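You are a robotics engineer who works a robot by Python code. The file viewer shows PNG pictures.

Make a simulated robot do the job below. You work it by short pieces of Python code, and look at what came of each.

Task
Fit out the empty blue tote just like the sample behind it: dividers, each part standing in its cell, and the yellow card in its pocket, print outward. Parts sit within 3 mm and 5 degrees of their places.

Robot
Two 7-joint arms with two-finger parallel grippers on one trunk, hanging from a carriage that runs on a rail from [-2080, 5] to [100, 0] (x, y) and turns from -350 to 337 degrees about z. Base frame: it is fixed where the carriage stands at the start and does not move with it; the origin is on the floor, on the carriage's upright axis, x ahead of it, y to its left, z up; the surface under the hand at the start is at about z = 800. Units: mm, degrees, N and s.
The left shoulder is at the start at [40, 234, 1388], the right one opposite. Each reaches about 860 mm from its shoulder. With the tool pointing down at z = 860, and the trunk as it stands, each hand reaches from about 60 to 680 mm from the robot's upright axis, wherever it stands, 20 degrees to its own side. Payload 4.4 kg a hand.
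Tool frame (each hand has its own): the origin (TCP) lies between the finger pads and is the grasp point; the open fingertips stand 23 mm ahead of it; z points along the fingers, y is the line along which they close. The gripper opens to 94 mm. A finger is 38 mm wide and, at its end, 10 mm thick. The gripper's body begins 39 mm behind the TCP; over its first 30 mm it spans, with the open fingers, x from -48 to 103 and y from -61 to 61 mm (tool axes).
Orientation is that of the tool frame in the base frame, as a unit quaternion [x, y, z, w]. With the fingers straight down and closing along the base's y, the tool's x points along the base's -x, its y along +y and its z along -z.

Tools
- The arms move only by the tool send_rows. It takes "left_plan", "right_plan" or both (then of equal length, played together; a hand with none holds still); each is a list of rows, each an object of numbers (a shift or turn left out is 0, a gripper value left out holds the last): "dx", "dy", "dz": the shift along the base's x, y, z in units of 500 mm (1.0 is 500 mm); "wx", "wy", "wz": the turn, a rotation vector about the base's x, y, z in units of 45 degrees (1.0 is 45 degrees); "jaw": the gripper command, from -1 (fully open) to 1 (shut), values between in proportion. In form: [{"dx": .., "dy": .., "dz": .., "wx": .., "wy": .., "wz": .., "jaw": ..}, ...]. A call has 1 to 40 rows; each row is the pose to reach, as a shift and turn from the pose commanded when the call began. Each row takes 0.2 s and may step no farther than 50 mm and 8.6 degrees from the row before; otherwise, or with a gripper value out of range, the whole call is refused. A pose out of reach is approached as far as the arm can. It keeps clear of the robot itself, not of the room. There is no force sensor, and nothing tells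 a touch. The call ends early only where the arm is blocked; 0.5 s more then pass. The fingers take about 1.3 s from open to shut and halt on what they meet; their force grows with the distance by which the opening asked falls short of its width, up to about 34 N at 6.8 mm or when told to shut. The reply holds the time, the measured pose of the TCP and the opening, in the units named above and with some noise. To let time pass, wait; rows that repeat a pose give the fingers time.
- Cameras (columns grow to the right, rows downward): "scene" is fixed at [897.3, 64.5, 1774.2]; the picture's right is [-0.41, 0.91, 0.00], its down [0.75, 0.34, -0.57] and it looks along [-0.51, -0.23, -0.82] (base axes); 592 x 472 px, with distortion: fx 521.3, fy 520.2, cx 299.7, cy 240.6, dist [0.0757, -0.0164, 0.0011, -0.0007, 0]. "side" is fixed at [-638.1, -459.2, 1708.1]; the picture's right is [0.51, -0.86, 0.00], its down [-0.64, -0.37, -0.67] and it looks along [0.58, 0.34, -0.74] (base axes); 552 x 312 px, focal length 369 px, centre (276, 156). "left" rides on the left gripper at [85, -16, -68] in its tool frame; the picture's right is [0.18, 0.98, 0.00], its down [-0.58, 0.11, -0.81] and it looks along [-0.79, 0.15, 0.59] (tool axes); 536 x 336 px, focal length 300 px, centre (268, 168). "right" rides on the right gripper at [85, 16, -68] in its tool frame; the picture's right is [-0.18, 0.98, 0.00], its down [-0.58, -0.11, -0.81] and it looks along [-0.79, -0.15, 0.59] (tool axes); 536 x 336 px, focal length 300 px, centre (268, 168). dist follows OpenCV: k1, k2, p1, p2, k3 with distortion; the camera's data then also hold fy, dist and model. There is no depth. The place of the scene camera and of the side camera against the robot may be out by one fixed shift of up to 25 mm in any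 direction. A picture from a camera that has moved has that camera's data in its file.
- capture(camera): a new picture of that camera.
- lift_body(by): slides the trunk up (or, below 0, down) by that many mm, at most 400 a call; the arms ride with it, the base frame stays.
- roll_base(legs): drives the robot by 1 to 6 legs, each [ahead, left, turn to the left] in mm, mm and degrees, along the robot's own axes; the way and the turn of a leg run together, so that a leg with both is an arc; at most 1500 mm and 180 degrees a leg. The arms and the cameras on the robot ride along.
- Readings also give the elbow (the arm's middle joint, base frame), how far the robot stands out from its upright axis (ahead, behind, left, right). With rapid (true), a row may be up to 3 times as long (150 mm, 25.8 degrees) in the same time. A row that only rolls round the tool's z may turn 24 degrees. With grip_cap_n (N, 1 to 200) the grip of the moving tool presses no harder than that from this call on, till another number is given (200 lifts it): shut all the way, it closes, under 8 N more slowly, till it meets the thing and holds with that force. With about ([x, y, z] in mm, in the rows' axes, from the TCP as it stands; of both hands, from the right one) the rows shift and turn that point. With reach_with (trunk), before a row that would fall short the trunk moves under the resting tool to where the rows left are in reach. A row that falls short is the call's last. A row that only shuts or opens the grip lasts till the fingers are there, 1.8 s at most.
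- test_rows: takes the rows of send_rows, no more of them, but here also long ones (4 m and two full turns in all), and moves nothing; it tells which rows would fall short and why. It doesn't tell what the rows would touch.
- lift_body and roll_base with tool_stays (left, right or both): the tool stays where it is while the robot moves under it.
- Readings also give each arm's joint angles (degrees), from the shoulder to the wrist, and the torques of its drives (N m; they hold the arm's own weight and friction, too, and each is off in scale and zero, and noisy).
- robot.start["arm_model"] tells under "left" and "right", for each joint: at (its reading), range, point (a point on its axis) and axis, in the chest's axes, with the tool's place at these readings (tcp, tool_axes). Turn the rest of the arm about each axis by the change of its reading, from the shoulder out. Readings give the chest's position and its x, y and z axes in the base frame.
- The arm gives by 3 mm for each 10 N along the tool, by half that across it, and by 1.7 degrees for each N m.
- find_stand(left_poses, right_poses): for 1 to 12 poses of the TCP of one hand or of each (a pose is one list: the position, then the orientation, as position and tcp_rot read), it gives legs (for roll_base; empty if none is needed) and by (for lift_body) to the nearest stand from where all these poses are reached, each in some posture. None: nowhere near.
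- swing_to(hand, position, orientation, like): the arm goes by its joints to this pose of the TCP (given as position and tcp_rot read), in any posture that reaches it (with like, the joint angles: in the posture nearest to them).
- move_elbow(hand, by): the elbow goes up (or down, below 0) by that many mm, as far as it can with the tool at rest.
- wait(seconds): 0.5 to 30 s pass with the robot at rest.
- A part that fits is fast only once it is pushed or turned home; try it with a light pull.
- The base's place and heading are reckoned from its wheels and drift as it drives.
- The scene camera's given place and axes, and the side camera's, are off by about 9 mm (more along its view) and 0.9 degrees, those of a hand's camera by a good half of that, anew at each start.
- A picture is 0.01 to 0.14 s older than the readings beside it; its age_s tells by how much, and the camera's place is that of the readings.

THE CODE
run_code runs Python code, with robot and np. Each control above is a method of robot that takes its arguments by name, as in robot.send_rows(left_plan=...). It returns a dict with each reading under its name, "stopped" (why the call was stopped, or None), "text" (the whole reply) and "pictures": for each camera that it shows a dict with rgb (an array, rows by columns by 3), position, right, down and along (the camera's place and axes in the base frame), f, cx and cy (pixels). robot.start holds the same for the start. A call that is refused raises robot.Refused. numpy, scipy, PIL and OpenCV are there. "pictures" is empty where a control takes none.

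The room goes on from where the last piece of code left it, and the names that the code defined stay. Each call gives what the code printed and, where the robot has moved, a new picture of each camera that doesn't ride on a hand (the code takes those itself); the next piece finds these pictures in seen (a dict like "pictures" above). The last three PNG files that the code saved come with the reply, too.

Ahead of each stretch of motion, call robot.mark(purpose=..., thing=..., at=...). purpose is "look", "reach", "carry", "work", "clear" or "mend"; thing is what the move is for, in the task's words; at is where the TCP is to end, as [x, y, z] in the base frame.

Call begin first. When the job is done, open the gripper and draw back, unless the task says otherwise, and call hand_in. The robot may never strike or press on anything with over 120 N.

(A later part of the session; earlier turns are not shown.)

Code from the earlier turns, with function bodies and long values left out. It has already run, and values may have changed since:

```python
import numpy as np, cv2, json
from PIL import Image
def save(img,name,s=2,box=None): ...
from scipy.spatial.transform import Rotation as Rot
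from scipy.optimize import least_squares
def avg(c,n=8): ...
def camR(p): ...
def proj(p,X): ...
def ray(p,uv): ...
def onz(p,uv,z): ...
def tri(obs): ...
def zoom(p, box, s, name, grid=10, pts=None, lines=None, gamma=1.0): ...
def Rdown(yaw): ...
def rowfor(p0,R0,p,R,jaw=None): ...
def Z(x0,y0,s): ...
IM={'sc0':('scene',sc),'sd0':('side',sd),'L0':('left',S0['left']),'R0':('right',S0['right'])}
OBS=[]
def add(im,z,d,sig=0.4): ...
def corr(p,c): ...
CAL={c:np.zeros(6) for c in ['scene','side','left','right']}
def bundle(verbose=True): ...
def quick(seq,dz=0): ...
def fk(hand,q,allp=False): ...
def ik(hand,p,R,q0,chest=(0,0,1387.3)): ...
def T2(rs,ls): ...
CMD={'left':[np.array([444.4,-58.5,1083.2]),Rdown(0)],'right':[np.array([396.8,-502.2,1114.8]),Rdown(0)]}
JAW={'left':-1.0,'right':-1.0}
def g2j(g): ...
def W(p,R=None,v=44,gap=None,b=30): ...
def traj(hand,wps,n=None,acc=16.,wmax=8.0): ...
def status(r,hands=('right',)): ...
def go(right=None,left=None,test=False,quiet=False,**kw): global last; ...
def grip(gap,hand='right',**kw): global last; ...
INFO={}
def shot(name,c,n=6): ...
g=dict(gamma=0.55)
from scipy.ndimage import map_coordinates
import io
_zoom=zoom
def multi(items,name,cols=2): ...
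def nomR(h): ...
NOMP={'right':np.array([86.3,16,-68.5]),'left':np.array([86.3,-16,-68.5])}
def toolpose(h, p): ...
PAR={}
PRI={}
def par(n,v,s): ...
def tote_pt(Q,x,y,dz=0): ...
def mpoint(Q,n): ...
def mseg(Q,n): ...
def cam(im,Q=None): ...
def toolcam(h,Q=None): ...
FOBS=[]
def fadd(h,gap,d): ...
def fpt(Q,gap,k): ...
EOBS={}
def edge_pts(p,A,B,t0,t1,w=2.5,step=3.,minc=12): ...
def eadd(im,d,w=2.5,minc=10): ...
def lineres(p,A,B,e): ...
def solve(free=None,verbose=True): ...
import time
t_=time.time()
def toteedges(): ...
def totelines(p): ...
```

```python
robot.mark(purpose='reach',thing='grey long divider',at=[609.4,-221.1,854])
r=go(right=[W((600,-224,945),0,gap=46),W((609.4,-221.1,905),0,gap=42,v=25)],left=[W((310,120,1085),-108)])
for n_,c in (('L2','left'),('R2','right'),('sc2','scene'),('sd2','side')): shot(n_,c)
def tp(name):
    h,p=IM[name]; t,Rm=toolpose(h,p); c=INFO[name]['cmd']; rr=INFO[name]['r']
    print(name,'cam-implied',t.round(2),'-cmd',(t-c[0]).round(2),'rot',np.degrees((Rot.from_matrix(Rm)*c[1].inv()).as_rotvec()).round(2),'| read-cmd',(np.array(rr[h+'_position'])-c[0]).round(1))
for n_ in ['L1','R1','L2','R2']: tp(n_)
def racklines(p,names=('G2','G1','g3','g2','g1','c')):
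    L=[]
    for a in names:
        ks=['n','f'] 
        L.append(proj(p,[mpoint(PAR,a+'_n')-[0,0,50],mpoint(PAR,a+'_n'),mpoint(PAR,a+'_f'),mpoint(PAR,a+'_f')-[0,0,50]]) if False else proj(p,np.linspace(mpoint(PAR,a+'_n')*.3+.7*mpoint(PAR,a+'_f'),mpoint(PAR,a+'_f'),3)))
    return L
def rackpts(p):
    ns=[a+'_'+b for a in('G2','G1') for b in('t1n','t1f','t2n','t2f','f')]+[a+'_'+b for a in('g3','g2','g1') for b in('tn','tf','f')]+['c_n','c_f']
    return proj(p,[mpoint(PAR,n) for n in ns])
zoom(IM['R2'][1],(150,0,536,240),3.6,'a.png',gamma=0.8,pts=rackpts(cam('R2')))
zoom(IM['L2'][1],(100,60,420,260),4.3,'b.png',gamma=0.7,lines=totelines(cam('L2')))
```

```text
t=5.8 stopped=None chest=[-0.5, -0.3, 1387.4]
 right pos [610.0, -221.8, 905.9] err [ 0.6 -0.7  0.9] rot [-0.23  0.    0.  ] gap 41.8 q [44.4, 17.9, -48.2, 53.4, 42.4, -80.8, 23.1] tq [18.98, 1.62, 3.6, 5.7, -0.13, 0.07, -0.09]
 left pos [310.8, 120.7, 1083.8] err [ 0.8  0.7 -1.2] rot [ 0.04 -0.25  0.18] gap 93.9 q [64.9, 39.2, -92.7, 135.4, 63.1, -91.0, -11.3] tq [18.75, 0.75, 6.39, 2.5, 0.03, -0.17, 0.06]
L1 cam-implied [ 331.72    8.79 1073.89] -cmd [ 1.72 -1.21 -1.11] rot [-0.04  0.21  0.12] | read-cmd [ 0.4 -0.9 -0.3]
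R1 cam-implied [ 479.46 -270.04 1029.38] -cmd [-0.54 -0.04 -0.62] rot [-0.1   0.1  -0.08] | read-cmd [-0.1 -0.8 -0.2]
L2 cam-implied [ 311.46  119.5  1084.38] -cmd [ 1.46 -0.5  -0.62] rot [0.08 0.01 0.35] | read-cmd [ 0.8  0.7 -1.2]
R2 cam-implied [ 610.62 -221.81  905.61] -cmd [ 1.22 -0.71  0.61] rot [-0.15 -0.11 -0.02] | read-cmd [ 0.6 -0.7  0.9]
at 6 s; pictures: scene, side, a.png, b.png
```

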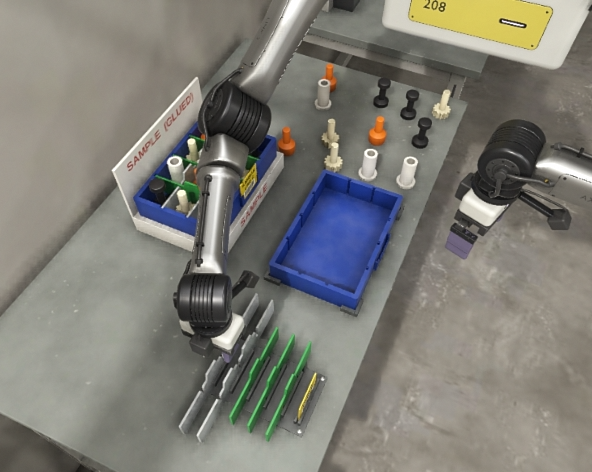

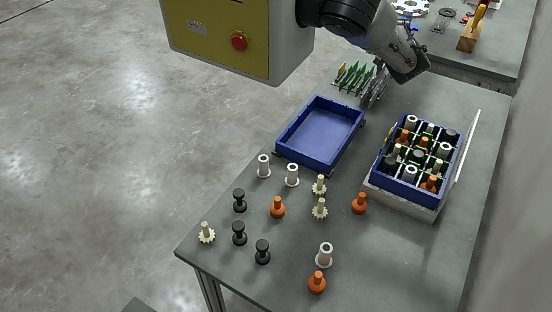

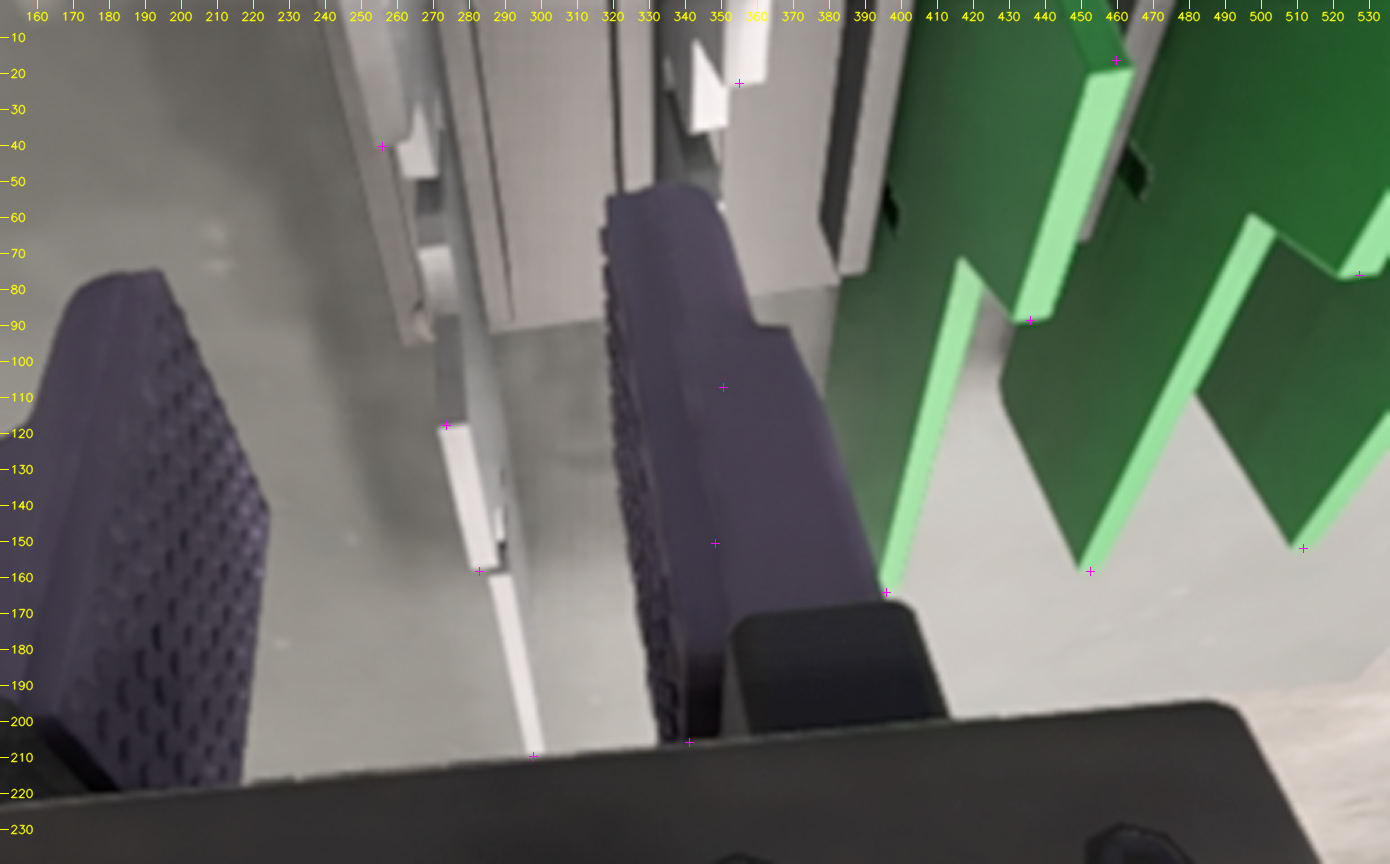

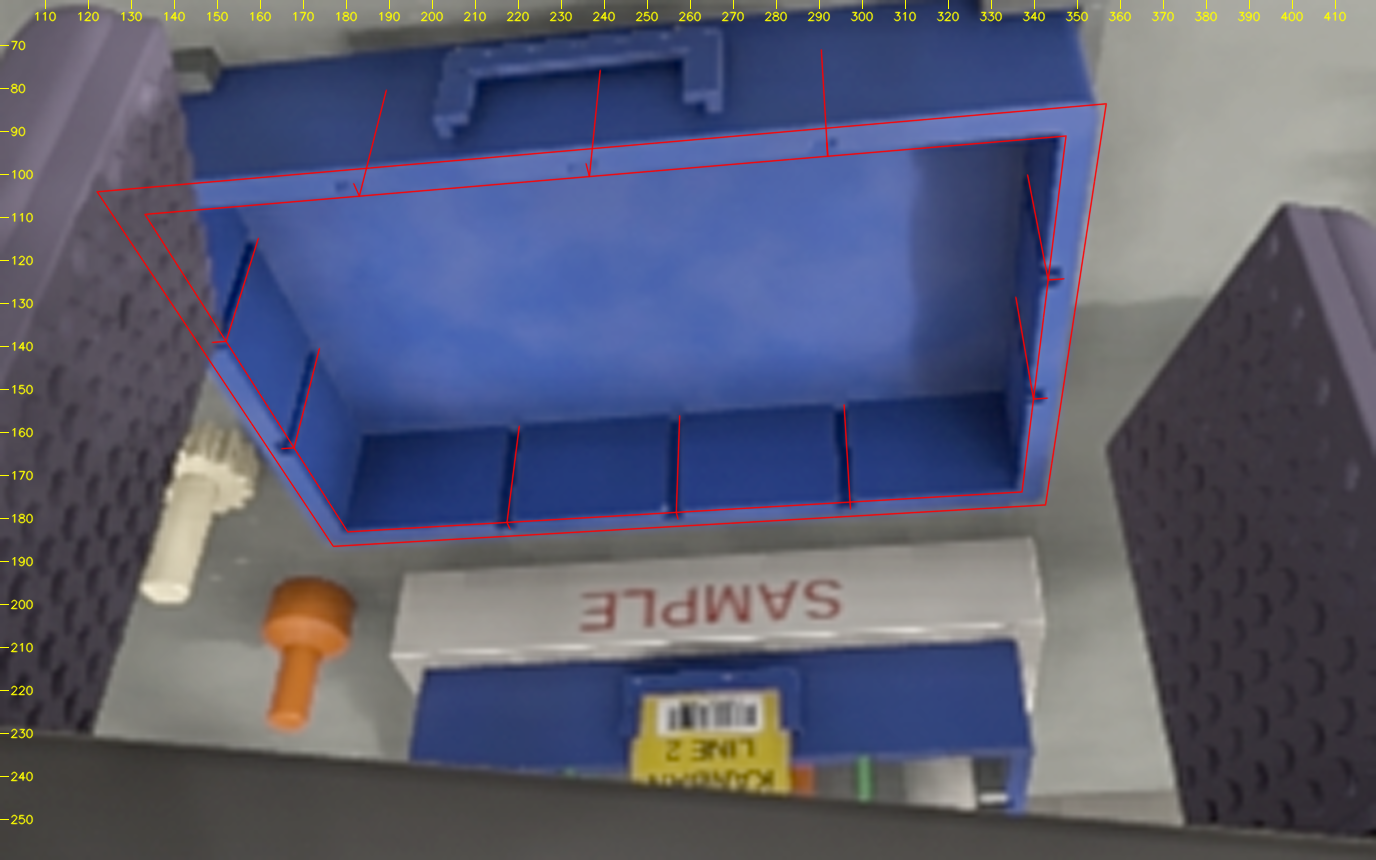

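```python
q=robot.capture(camera='right')['pictures']['right']; print(q['position'],IM['R2'][1]['position'])
zoom(IM['R2'][1],(235,0,375,215),6,'a.png',gamma=1.2)
zoom(IM['R2'][1],(380,0,536,175),7,'b.png',gamma=1)
zoom(IM['L2'][1],(190,55,280,115),14,'c.png',gamma=0.6)
```

```text
[ 524.2 -205.6  973.9] [ 524.2 -205.6  973.9]
at 6 s; pictures: a.png, b.png, c.png
```

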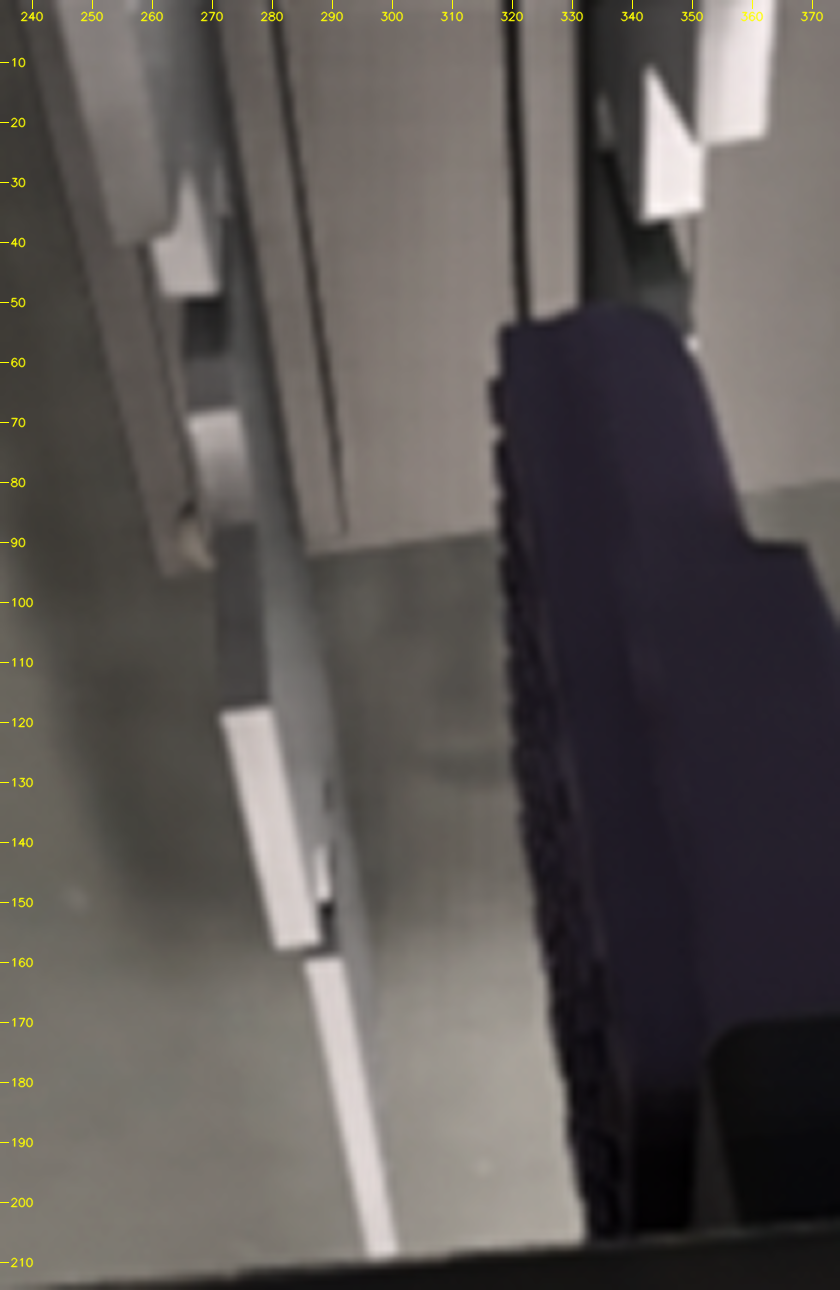

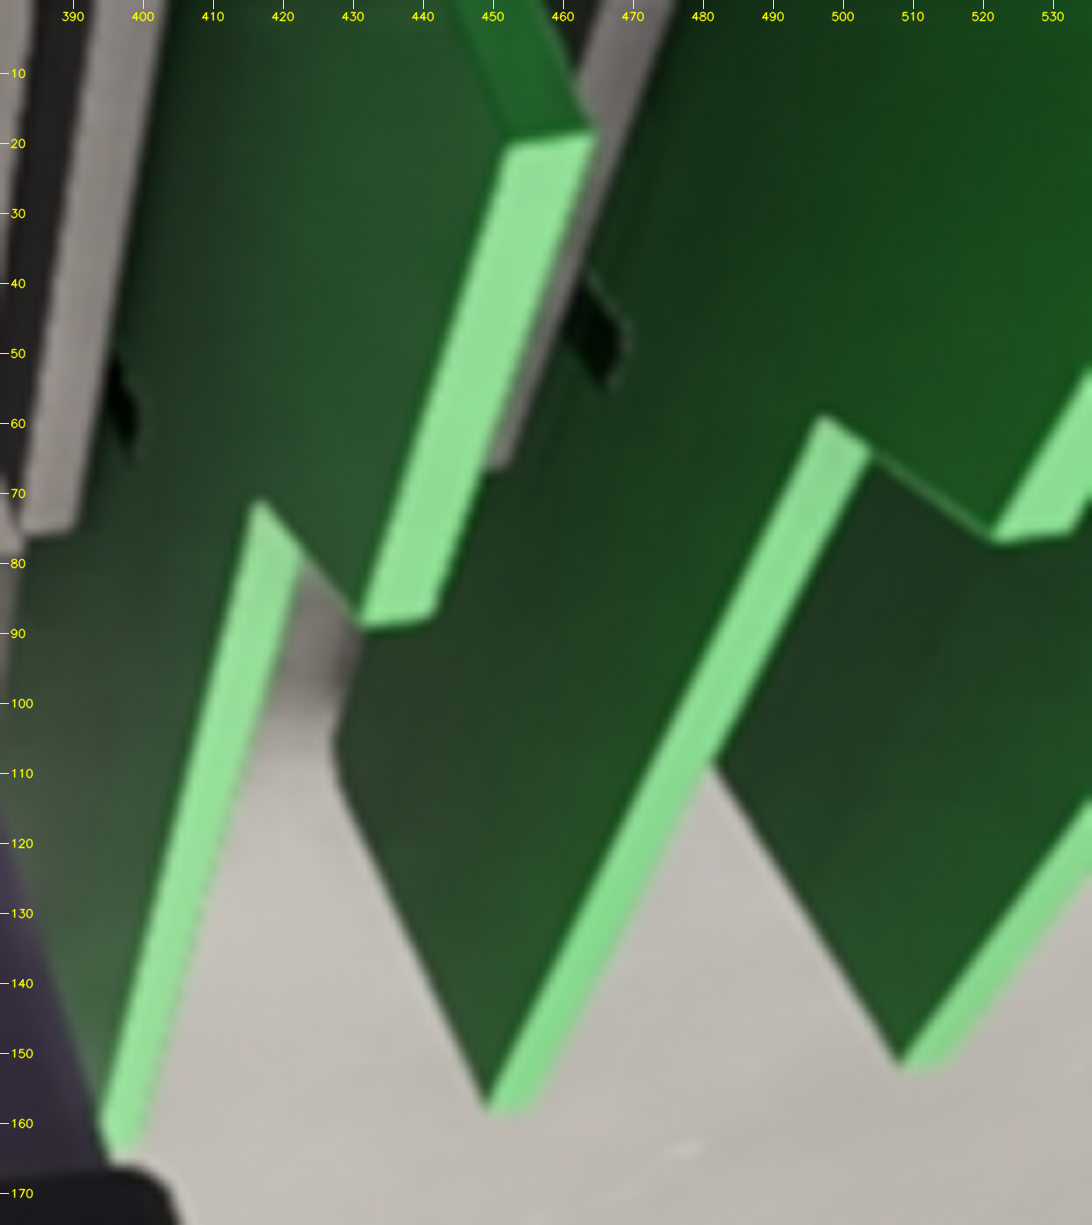

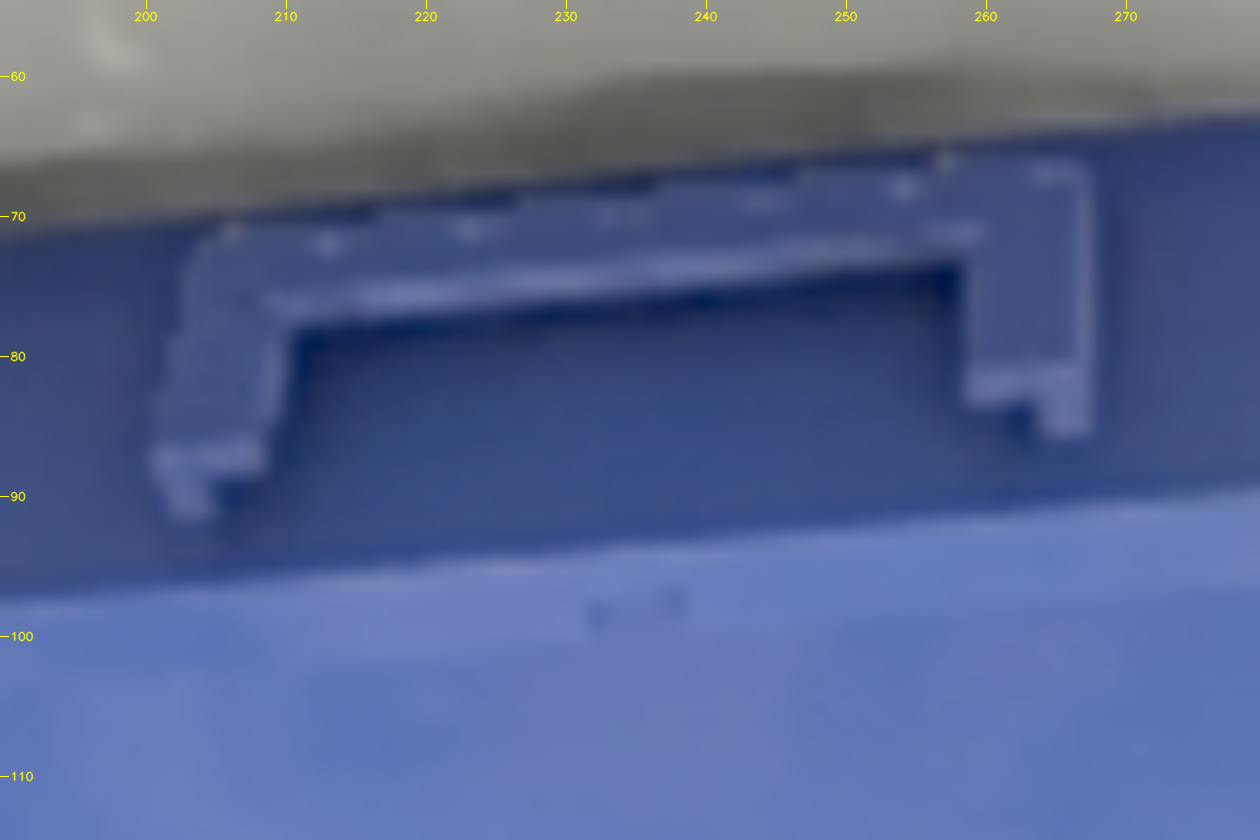

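```python
RAW={}
def fuse(name):
    h,p=IM[name]
    if h not in CMD or name in RAW: return
    RAW[name]=dict(p); t,Rm=toolpose(h,p); rr=INFO[name]['r']
    t2=(t+np.array(rr[h+'_position']))/2; R2=Rot.concatenate([Rot.from_matrix(Rm),Rot.from_quat(rr[h+'_tcp_rot'])]).mean().as_matrix()
    q=dict(p); q['position']=t2+R2@NOMP[h]; q['right'],q['down'],q['along']=nomR(h)@R2.T; IM[name]=(h,q)
INFO['L0']=dict(cmd=(np.array([444.4,-58.5,1083.2]),Rdown(0)),r=robot.start);INFO['R0']=dict(cmd=(np.array([396.8,-502.2,1114.8]),Rdown(0)),r=robot.start)
for n_ in list(IM): fuse(n_)
_shot=shot
def shot(name,c,n=6):
    RAW.pop(name,None); _shot(name,c,n); fuse(name); return IM[name][1]
add('R2',Z(235,0,6),{'G2_t1f':(143,240),'G2_t2n':(246,709),'G2_t2f':(298,946),'G1_t1f':(733,140)},0.5)
add('R2',Z(380,0,7),{'g3_tn':(551,139),'g3_tf':(397,622),'g2_f':(508,1111),'g2_tf':(1030,538),'g1_f':(922,1068)},0.5)
add('R2',Z(235,0,6),{'G2_f':(383,1257)},0.9)
fadd('right',41.8,{'-n':(194.6,74.4),'-f':(224.6,141.6),'+n':(317.9,53.8)})
add('L2',Z(100,60,4.3),{'O1':(288,718),'Y1':(165,592)},0.5)
for k in [k for k in EOBS if k[0]=='sd1' and k[1] in('oxp','ixp','oyp','ixm')]: del EOBS[k]
def e2():
    eadd('L2',{'ixp':(.03,.97),'oxp':(.08,.92),'iym':(.03,.97),'oym':(.05,.95),'iyp':(.1,.98),'oyp':(.13,.94),'ixm':(.05,.6),'oxm':(.08,.55)},w=2.2,minc=6)
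    eadd('sc2',{'oxm':(.6,.94),'ixm':(.62,.96),'iyp':(.04,.4)},w=1.3,minc=6)
e2(); solve(verbose=False); e2(); solve()
def truetool(im):
    h=IM[im][0]; c=cam(im); tc=toolcam(h); Rt=camR(c).T@camR(tc); t=c['position']-Rt@tc['position']; cm=INFO[im]['cmd']
    print(im,'tool',t.round(2),'-cmd',(t-cm[0]).round(2),'rot',np.degrees((Rot.from_matrix(Rt)*cm[1].inv()).as_rotvec()).round(2)); return t,Rt
for n_ in ['R0','R1','R2','L0','L1','L2']: truetool(n_)
```

```text
cal_scene [-6.91  4.15 -2.39 -0.49 -0.62  0.38] +- [2.44 2.52 1.73 0.13 0.13 0.1 ]
cal_side [ 9.33  1.13  5.21 -0.56 -0.1   0.42] +- [3.54 2.96 2.65 0.14 0.16 0.14]
cal_left [ 0.36 -3.42  1.64  0.16 -0.19  0.57] +- [0.23 0.4  0.66 0.08 0.09 0.07]
cal_right [ 0.81  3.82  6.78 -0.34 -0.29 -0.08] +- [0.2  0.43 0.67 0.12 0.09 0.08]
tote [ 250.13 -130.47   -0.13  855.53] +- [0.51 0.59 0.1  0.86]
tdim [138.22  88.82 148.51  99.06  70.    30.3    4.  ] +- [0.25 0.16 0.26 0.19 3.   3.   1.  ]
fing [ 18.38  23.03  18.42 -28.12] +- [0.15 0.39 0.25 0.51]
fgap [2.05] +- [0.44]
rackyaw [0.07] +- [0.12]
ddim [142.73  93.14 852.3  870.08 852.02 870.08  15.24  19.81  50.31] +- [0.37 0.23 0.85 0.77 0.79 0.74 0.11 0.15 0.22]
d_G2 [ 610.06 -220.84   -0.08] +- [0.59 0.38 0.11]
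d_G1 [ 609.98 -185.71   -0.05] +- [0.57 0.38 0.11]
d_g3 [ 610.24 -150.96    0.03] +- [0.53 0.38 0.12]
d_g2 [ 610.19 -116.05    0.04] +- [0.52 0.39 0.11]
d_g1 [610.13 -81.19   0.02] +- [0.52 0.41 0.11]
d_c [610.34 -46.23   0.03] +- [0.58 0.44 0.14]
cdim [ 36.4  864.25] +- [0.3  0.85]
im_L0 [ 0.12 -0.2  -0.19 -0.01 -0.09  0.01] +- [0.33 0.33 0.34 0.06 0.07 0.07]
im_R0 [-0.08 -0.14  0.02 -0.05  0.04  0.05] +- [0.34 0.34 0.34 0.07 0.07 0.08]
im_L1 [ 0.38 -0.23 -0.52  0.01  0.02 -0.06] +- [0.36 0.32 0.34 0.06 0.06 0.06]
im_R1 [ 0.12  0.16  0.21  0.03 -0.04  0.  ] +- [0.31 0.31 0.33 0.07 0.06 0.07]
im_L2 [ 0.1   0.18  0.22  0.02 -0.02  0.  ] +- [0.33 0.33 0.34 0.06 0.06 0.06]
im_R2 [-0.38 -0.04 -0.2  -0.02 -0.01  0.07] +- [0.34 0.29 0.32 0.07 0.07 0.08]
edges {('L1', 'ixp'): (37, -0.02, 0.07), ('L1', 'oxp'): (41, -0.01, 0.08), ('L1', 'iym'): (33, -0.02, 0.64), ('L1', 'oym'): (34, -0.13, 0.1), ('L1', 'iyp'): (11, 0.12, 0.05), ('L1', 'oyp'): (9, -0.01, 0.05), ('L1', 'ixm'): (34, 0.04, 0.33), ('L1', 'oxm'): (36, 0.03, 0.08), ('sc1', 'oxm'): (13, -0.03, 0.23), ('sc1', 'ixm'): (13, 0.01, 0.14), ('sc1', 'oym'): (33, 0.04, 0.14), ('sc1', 'iym'): (32, 0.01, 0.46), ('sc1', 'ixp'): (26, 0.01, 0.51), ('sc1', 'oxp'): (28, -0.04, 0.08), ('sc1', 'iyp'): (19, -0.02, 0.11), ('sd1', 'iyp'): (17, -0.04, 0.15), ('sd1', 'oxm'): (17, 0.01, 0.1), ('sd1', 'iym'): (17, 0.06, 0.28), ('sd1', 'oym'): (18, 0.05, 0.19), ('L2', 'ixp'): (26, -0.02, 0.12), ('L2', 'oxp'): (26, 0.05, 0.17), ('L2', 'iym'): (49, -0.07, 0.52), ('L2', 'oym'): (49, 0.22, 0.55), ('L2', 'iyp'): (49, 0.0, 0.41), ('L2', 'oyp'): (64, 0.0, 0.1), ('L2', 'ixm'): (13, 0.06, 0.28), ('L2', 'oxm'): (13, -0.1, 0.05), ('sc2', 'oxm'): (9, 0.06, 0.31), ('sc2', 'ixm'): (8, -0.04, 0.6), ('sc2', 'iyp'): (11, 0.04, 0.36)}
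fingers [('r', '-n', [0.4, -0.4]), ('r', '-f', [0.4, -0.8]), ('r', '-r', [-0.7, -1.2]), ('r', '+n', [0.0, 0.3]), ('r', '+f', [-0.4, 1.3]), ('r', '+r', [-0.8, 0.7]), ('r', '-n', [-0.8, -0.4]), ('r', '-f', [-0.2, -1.0]), ('r', '-r', [0.5, 0.3]), ('r', '+n', [-0.2, 0.2]), ('r', '+f', [1.1, 2.3]), ('r', '+r', [1.7, -1.1]), ('l', '-n', [0.5, 0.0]), ('l', '-f', [-0.1, 0.0]), ('l', '-r', [-0.0, 1.0]), ('l', '+n', [-1.4, -0.1]), ('l', '+f', [-0.3, -1.0]), ('l', '+r', [-0.2, -0.2]), ('r', '-n', [-0.3, 0.0]), ('r', '-f', [-0.0, 0.4]), ('r', '+n', [0.3, 0.5])]
R0 tool [ 397.5  -501.93 1114.66] -cmd [ 0.7   0.27 -0.14] rot [-0.05  0.06  0.05]
R1 tool [ 480.01 -270.29 1029.64] -cmd [ 0.01 -0.29 -0.36] rot [-0.09  0.13 -0.01]
R2 tool [ 610.05 -222.14  905.82] -cmd [ 0.65 -1.04  0.82] rot [-0.23 -0.03  0.03]
L0 tool [ 444.93  -58.38 1083.25] -cmd [0.53 0.12 0.05] rot [-0.02 -0.    0.11]
L1 tool [ 331.3     9.55 1074.43] -cmd [ 1.3  -0.45 -0.57] rot [0.02 0.19 0.01]
L2 tool [ 311.24  119.78 1084.14] -cmd [ 1.24 -0.22 -0.86] rot [ 0.04 -0.13  0.29]
at 6 s; pictures: none, as the robot has not moved
```

```python
JAW['right']=g2j(18)
r=go(right=[W((609.6,-220.2,852.5),0,v=11)])
shot('R3','right')
r=grip(0)
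shot('R4','right'); shot('sc4','scene')
truetool('R3');truetool('R4')
multi([(IM['R3'][1],(170,0,400,230),3,dict(gamma=.7)),(IM['R4'][1],(170,0,400,230),3,dict(gamma=.7))],'a.png')
```

```text
t=7.2 stopped=None chest=[-0.6, -0.3, 1387.4]
 right pos [609.6, -221.5, 852.7] err [ 0.  -1.3  0.2] rot [-0.23  0.    0.  ] gap 18.0 q [45.0, 12.4, -48.4, 38.3, 41.4, -71.4, 17.5] tq [20.03, 1.76, 2.86, 5.69, -0.11, 0.11, -0.08]
t=8.0 stopped=None chest=[-0.5, -0.3, 1387.4]
 right pos [609.6, -221.5, 852.6] err [ 0.  -1.3  0.1] rot [-0.23  0.    0.  ] gap 3.7 q [45.0, 12.4, -48.4, 38.4, 41.4, -71.4, 17.5] tq [20.2, 0.72, 2.61, 4.92, -0.03, 0.08, -0.14]
R3 tool [ 609.74 -220.63  853.17] -cmd [ 0.14 -0.43  0.67] rot [-0.2   0.   -0.02]
R4 tool [ 609.77 -220.63  853.05] -cmd [ 0.17 -0.43  0.55] rot [-0.2   0.02 -0.02]
at 8 s; pictures: scene, side, a.png
```

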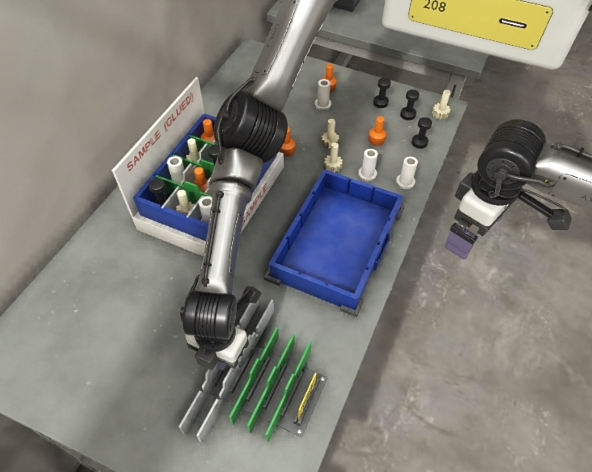

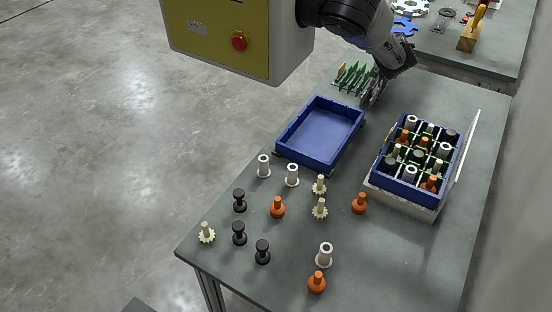

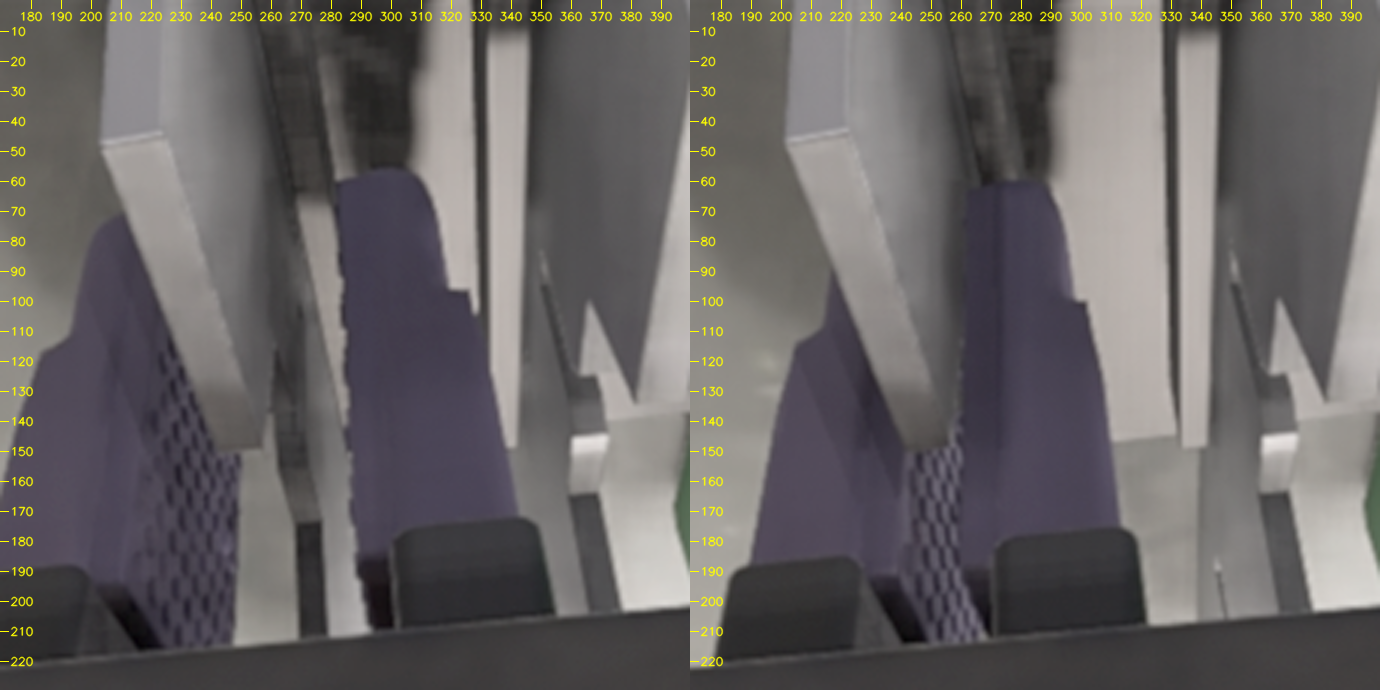

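```python
for n_ in ['R2','R3','R4']:
    t,Rm=toolpose('right',RAW[n_]); print(n_,t.round(2),np.degrees((Rot.from_matrix(Rm)*Rdown(0).inv()).as_rotvec()).round(2),INFO[n_]['r']['right_position'],(fk('right',INFO[n_]['r']['right_joint angles'])[0]+INFO[n_]['r']['chest position']).round(1))
multi([(IM['R3'][1],(195,30,285,160),7,dict(gamma=.8,pts=rackpts(cam('R3')))),(IM['R4'][1],(195,30,285,160),7,dict(gamma=.8))],'a.png')
```

```text
R2 [ 610.62 -221.81  905.61] [-0.15 -0.11 -0.02] [610.0, -221.8, 905.9] [ 608.9 -223.5  904.6]
R3 [ 609.88 -219.77  853.63] [-0.17  0.01 -0.04] [609.6, -221.5, 852.7] [ 609.1 -222.7  851.1]
R4 [ 609.95 -219.76  853.49] [-0.18  0.04 -0.03] [609.6, -221.5, 852.6] [ 609.4 -222.2  851.5]
at 8 s; pictures: a.png
```

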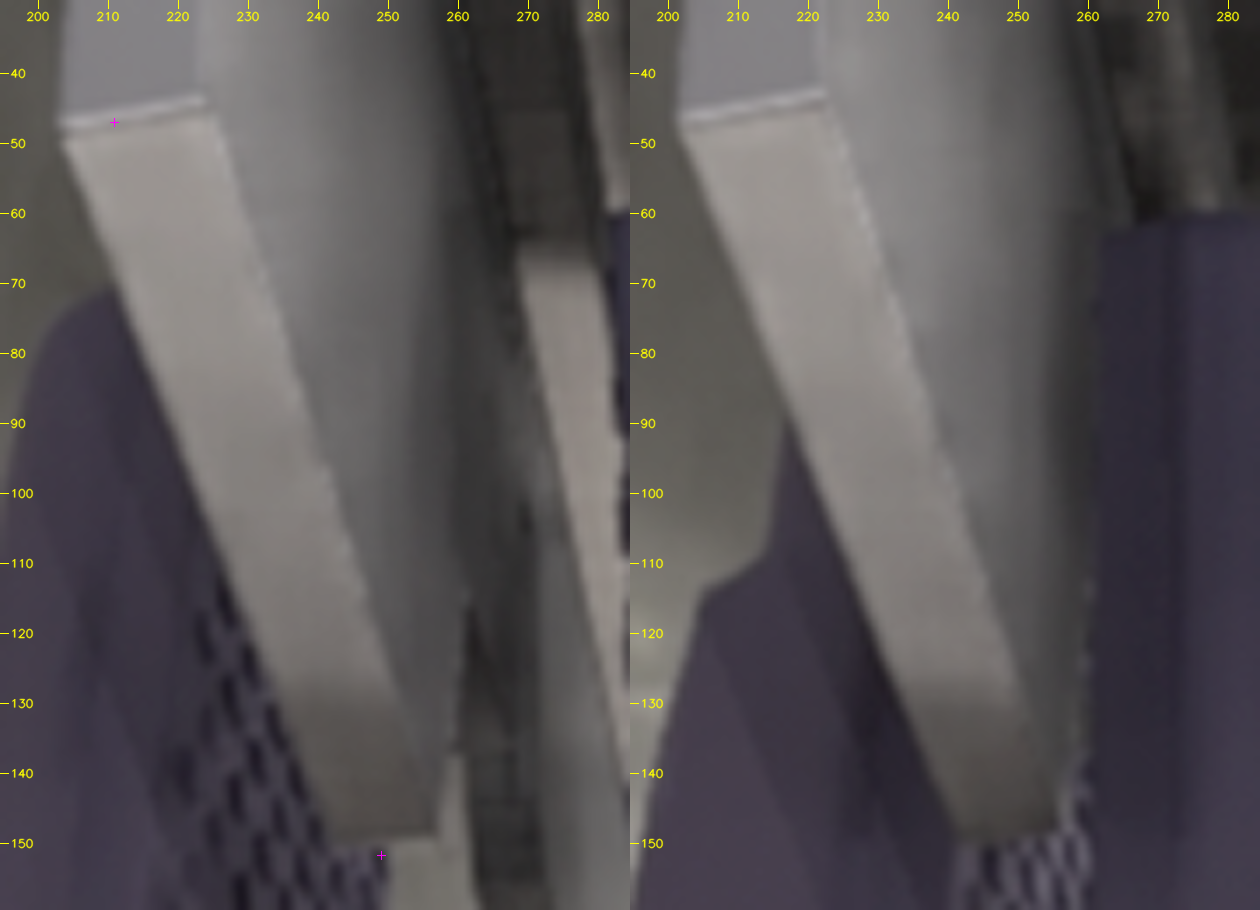

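```python
add('R3',Z(195,30,7),{'G2_t1n':(132,113),'G2_t1f':(382,839)},0.7)
solve(verbose=False); t3,R3m=truetool('R3'); print(PAR['d_G2'],PAR['tote'],PAR['ddim'],PAR['rackyaw'])
off=np.array([PAR['d_G2'][0]-t3[0],0,PAR['ddim'][2]-t3[2]]); print('divider top-centre from TCP',off)
tg=tote_pt(PAR,0,-30.3); print(tg)
robot.mark(purpose='carry',thing='grey long divider',at=[250,-161,856])
r=go(right=[W((609.6,-220.2,937),0,v=22,b=28),W((tg[0]-off[0],tg[1],937),-0.13,b=20),W((tg[0]-off[0],tg[1],910),-0.13,v=14)])
for n_,c in (('L5','left'),('R5','right'),('sc5','scene'),('sd5','side')): shot(n_,c)
truetool('R5')
zoom(IM['L5'][1],(120,70,380,240),5.3,'a.png',gamma=0.7)
zoom(IM['R5'][1],(0,0,536,240),2.6,'b.png',gamma=0.7,grid=20,lines=[l for l in totelines(cam('R5')) if np.abs(l).max()<2000])
zoom(IM['sc5'][1],(255,140,405,325),7,'c.png',gamma=0.8)
```

```text
R3 tool [ 609.76 -220.75  853.42] -cmd [ 0.16 -0.55  0.92] rot [-0.21 -0.01 -0.01]
[ 610.18517477 -220.75782101   -0.10738122] [ 250.08473327 -130.43380085   -0.1176388   855.28631729] [142.76972565  93.1513397  851.96419854 869.72016674 851.77197327 869.85441375  15.24644122  19.87747588  50.23872059] [0.07930075]
divider top-centre from TCP [ 0.42995761  0.         -1.46068799]
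[ 250.02252183 -160.73373698  855.28631729]
t=11.4 stopped=None chest=[-0.5, -0.3, 1386.9]
 right pos [249.0, -163.0, 909.8] err [-0.6 -2.3 -0.2] rot [-0.23  0.    0.13] gap 3.7 q [5.4, 38.1, -56.0, 123.9, 24.9, -93.5, 62.5] tq [6.13, 4.46, 2.85, 7.28, 0.05, 0.25, -0.16]
R5 tool [ 249.5  -161.91  909.03] -cmd [-0.09 -1.18 -0.97] rot [-0.22 -0.    0.13]
at 11 s; pictures: scene, side, a.png, b.png, c.png
```

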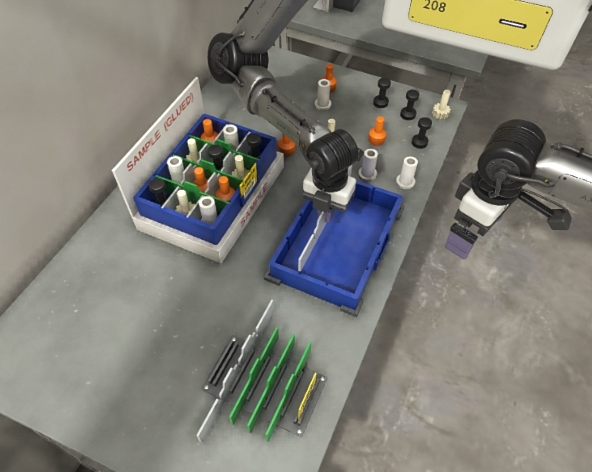

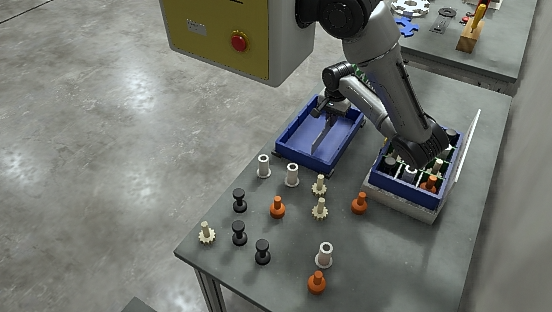

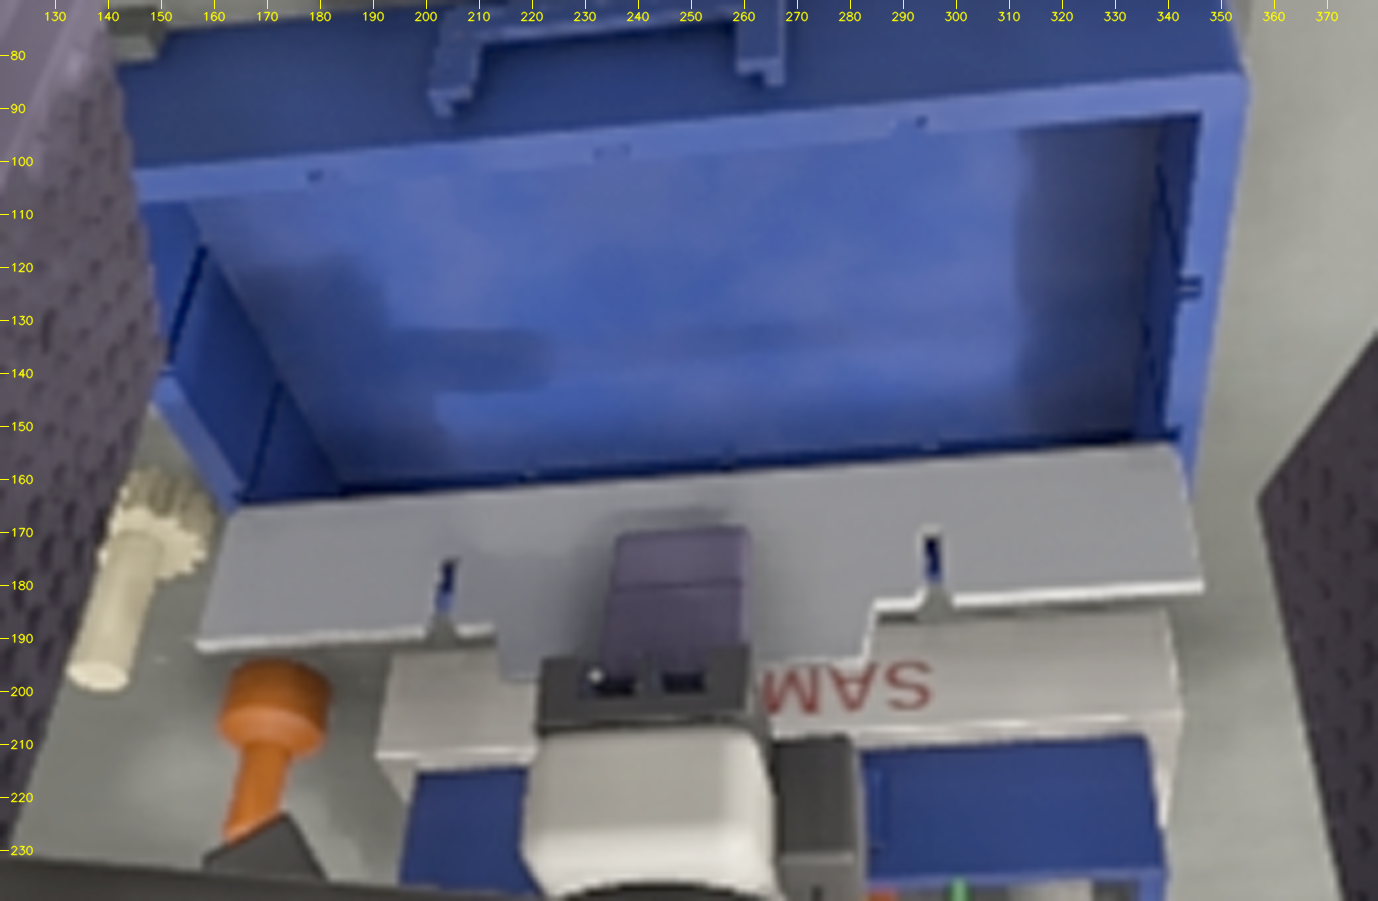

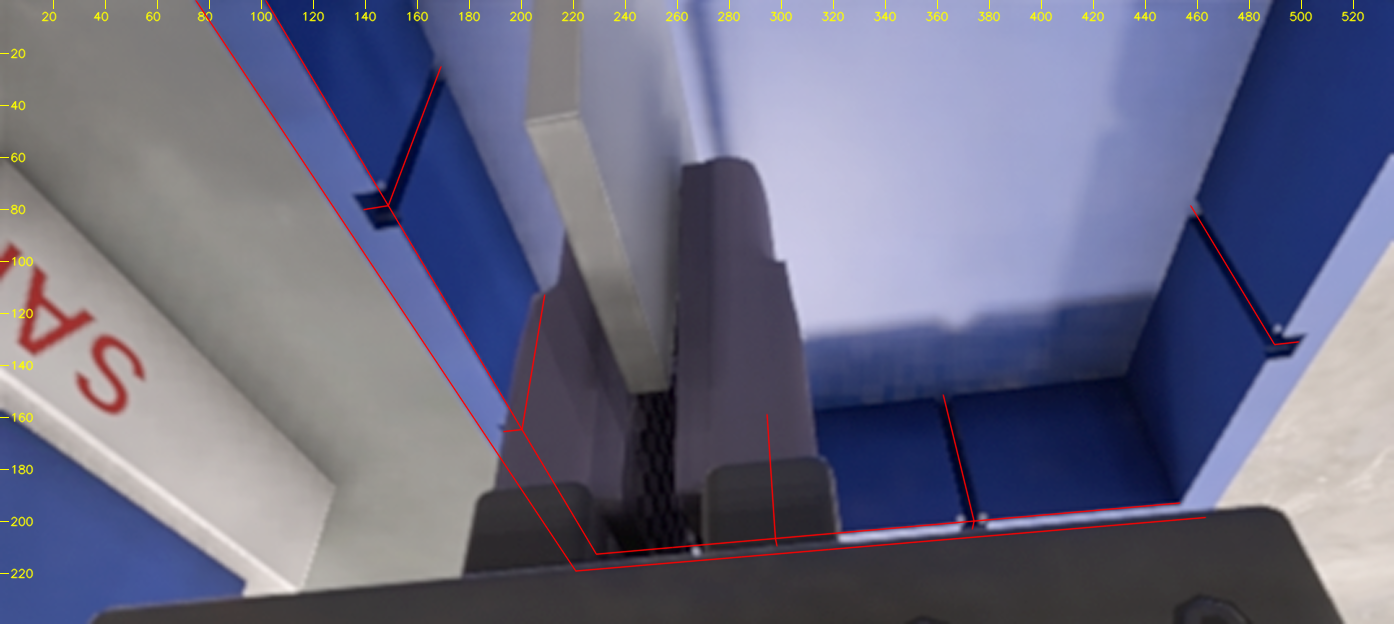

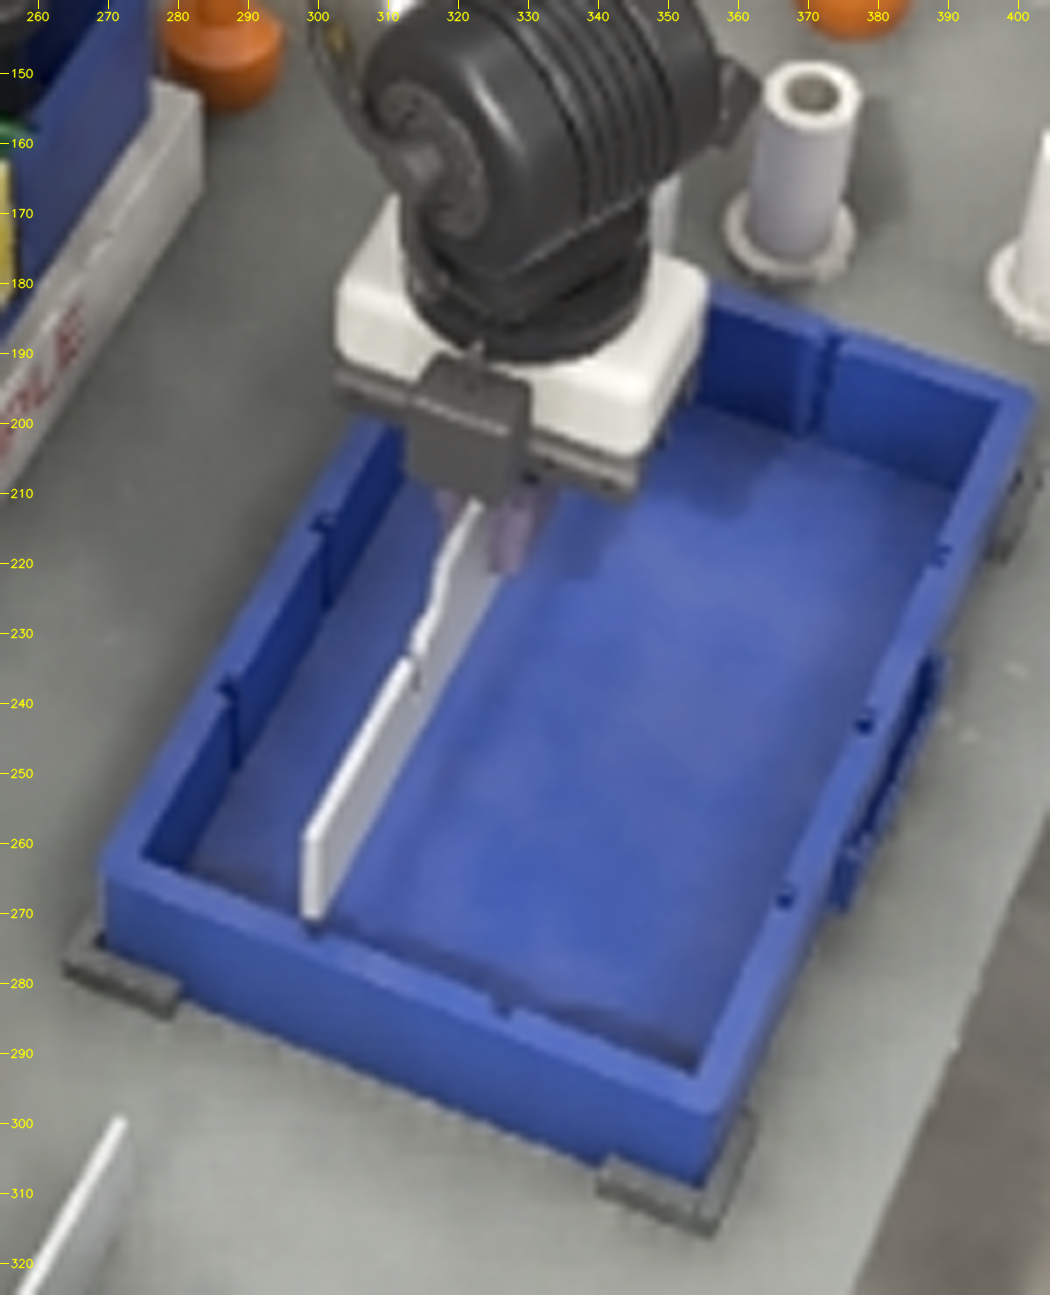

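```python
def vis_edges(im,d,w=3,minc=8):
    eadd(im,d,w=w,minc=minc)
vis_edges('R5',{'iym':(.41,.67),'oym':(.39,.68),'iyp':(.70,.98),'oyp':(.72,.93),'ixp':(.46,.97)},w=3)
eadd('L5',{'ixp':(.4,.97),'oxp':(.4,.92),'iyp':(.1,.98),'oyp':(.13,.94),'oxm':(.35,.55)},w=2.,minc=6)
solve(verbose=False)
print({k:(len(e),round(float(np.median(lineres(cam(k[0]),*mseg(PAR,k[1]),e))),2),round(float(np.std(lineres(cam(k[0]),*mseg(PAR,k[1]),e))),2)) for k,e in EOBS.items() if k[0][1]=='5'})
for k in['tote','tdim','im_R5','im_L5','cal_right']: print(k,PAR[k].round(2))
truetool('R5')
tl=[l for l in totelines(cam('R5')) if np.abs(l).max()<2000]
multi([(IM['R5'][1],(125,55,175,105),9,dict(gamma=.5)),(IM['R5'][1],(465,105,515,155),9,dict(gamma=.5)),(IM['R5'][1],(350,170,400,220),9,dict(gamma=.5)),
(IM['R5'][1],(125,55,175,105),9,dict(gamma=.5,lines=tl)),(IM['R5'][1],(465,105,515,155),9,dict(gamma=.5,lines=tl)),(IM['R5'][1],(350,170,400,220),9,dict(gamma=.5,lines=tl))],'a.png',3)
multi([(IM['L5'][1],(145,145,215,205),10,dict(gamma=.7)),(IM['L5'][1],(285,135,355,195),10,dict(gamma=.7)),(IM['sc5'][1],(285,225,335,285),10,dict(gamma=.8)),(IM['sd5'][1],(295,105,345,165),10,dict(gamma=.7))],'b.png',2)
```

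```text
{('R5', 'iym'): (39, 0.04, 0.46), ('R5', 'oym'): (54, -0.02, 0.07), ('R5', 'iyp'): (27, 0.03, 0.09), ('R5', 'oyp'): (23, -0.02, 0.04), ('R5', 'ixp'): (39, 0.03, 0.69), ('L5', 'ixp'): (17, 0.02, 0.11), ('L5', 'oxp'): (18, -0.02, 0.08), ('L5', 'iyp'): (52, 0.07, 0.39), ('L5', 'oyp'): (64, 0.03, 0.1), ('L5', 'oxm'): (5, 0.12, 0.14)}
tote [ 250.04 -130.4    -0.12  855.58]
tdim [138.23  88.87 148.5   99.06  70.    30.3    4.  ]
im_R5 [ 0.02 -0.12  0.14 -0.02  0.    0.01]
im_L5 [ 0.04  0.09 -0.09  0.03 -0.01  0.01]
cal_right [ 0.79  3.91  6.71 -0.38 -0.3  -0.06]
R5 tool [ 249.52 -161.9   908.82] -cmd [-0.07 -1.17 -1.18] rot [-0.22  0.02  0.14]
at 11 s; pictures: a.png, b.png
```

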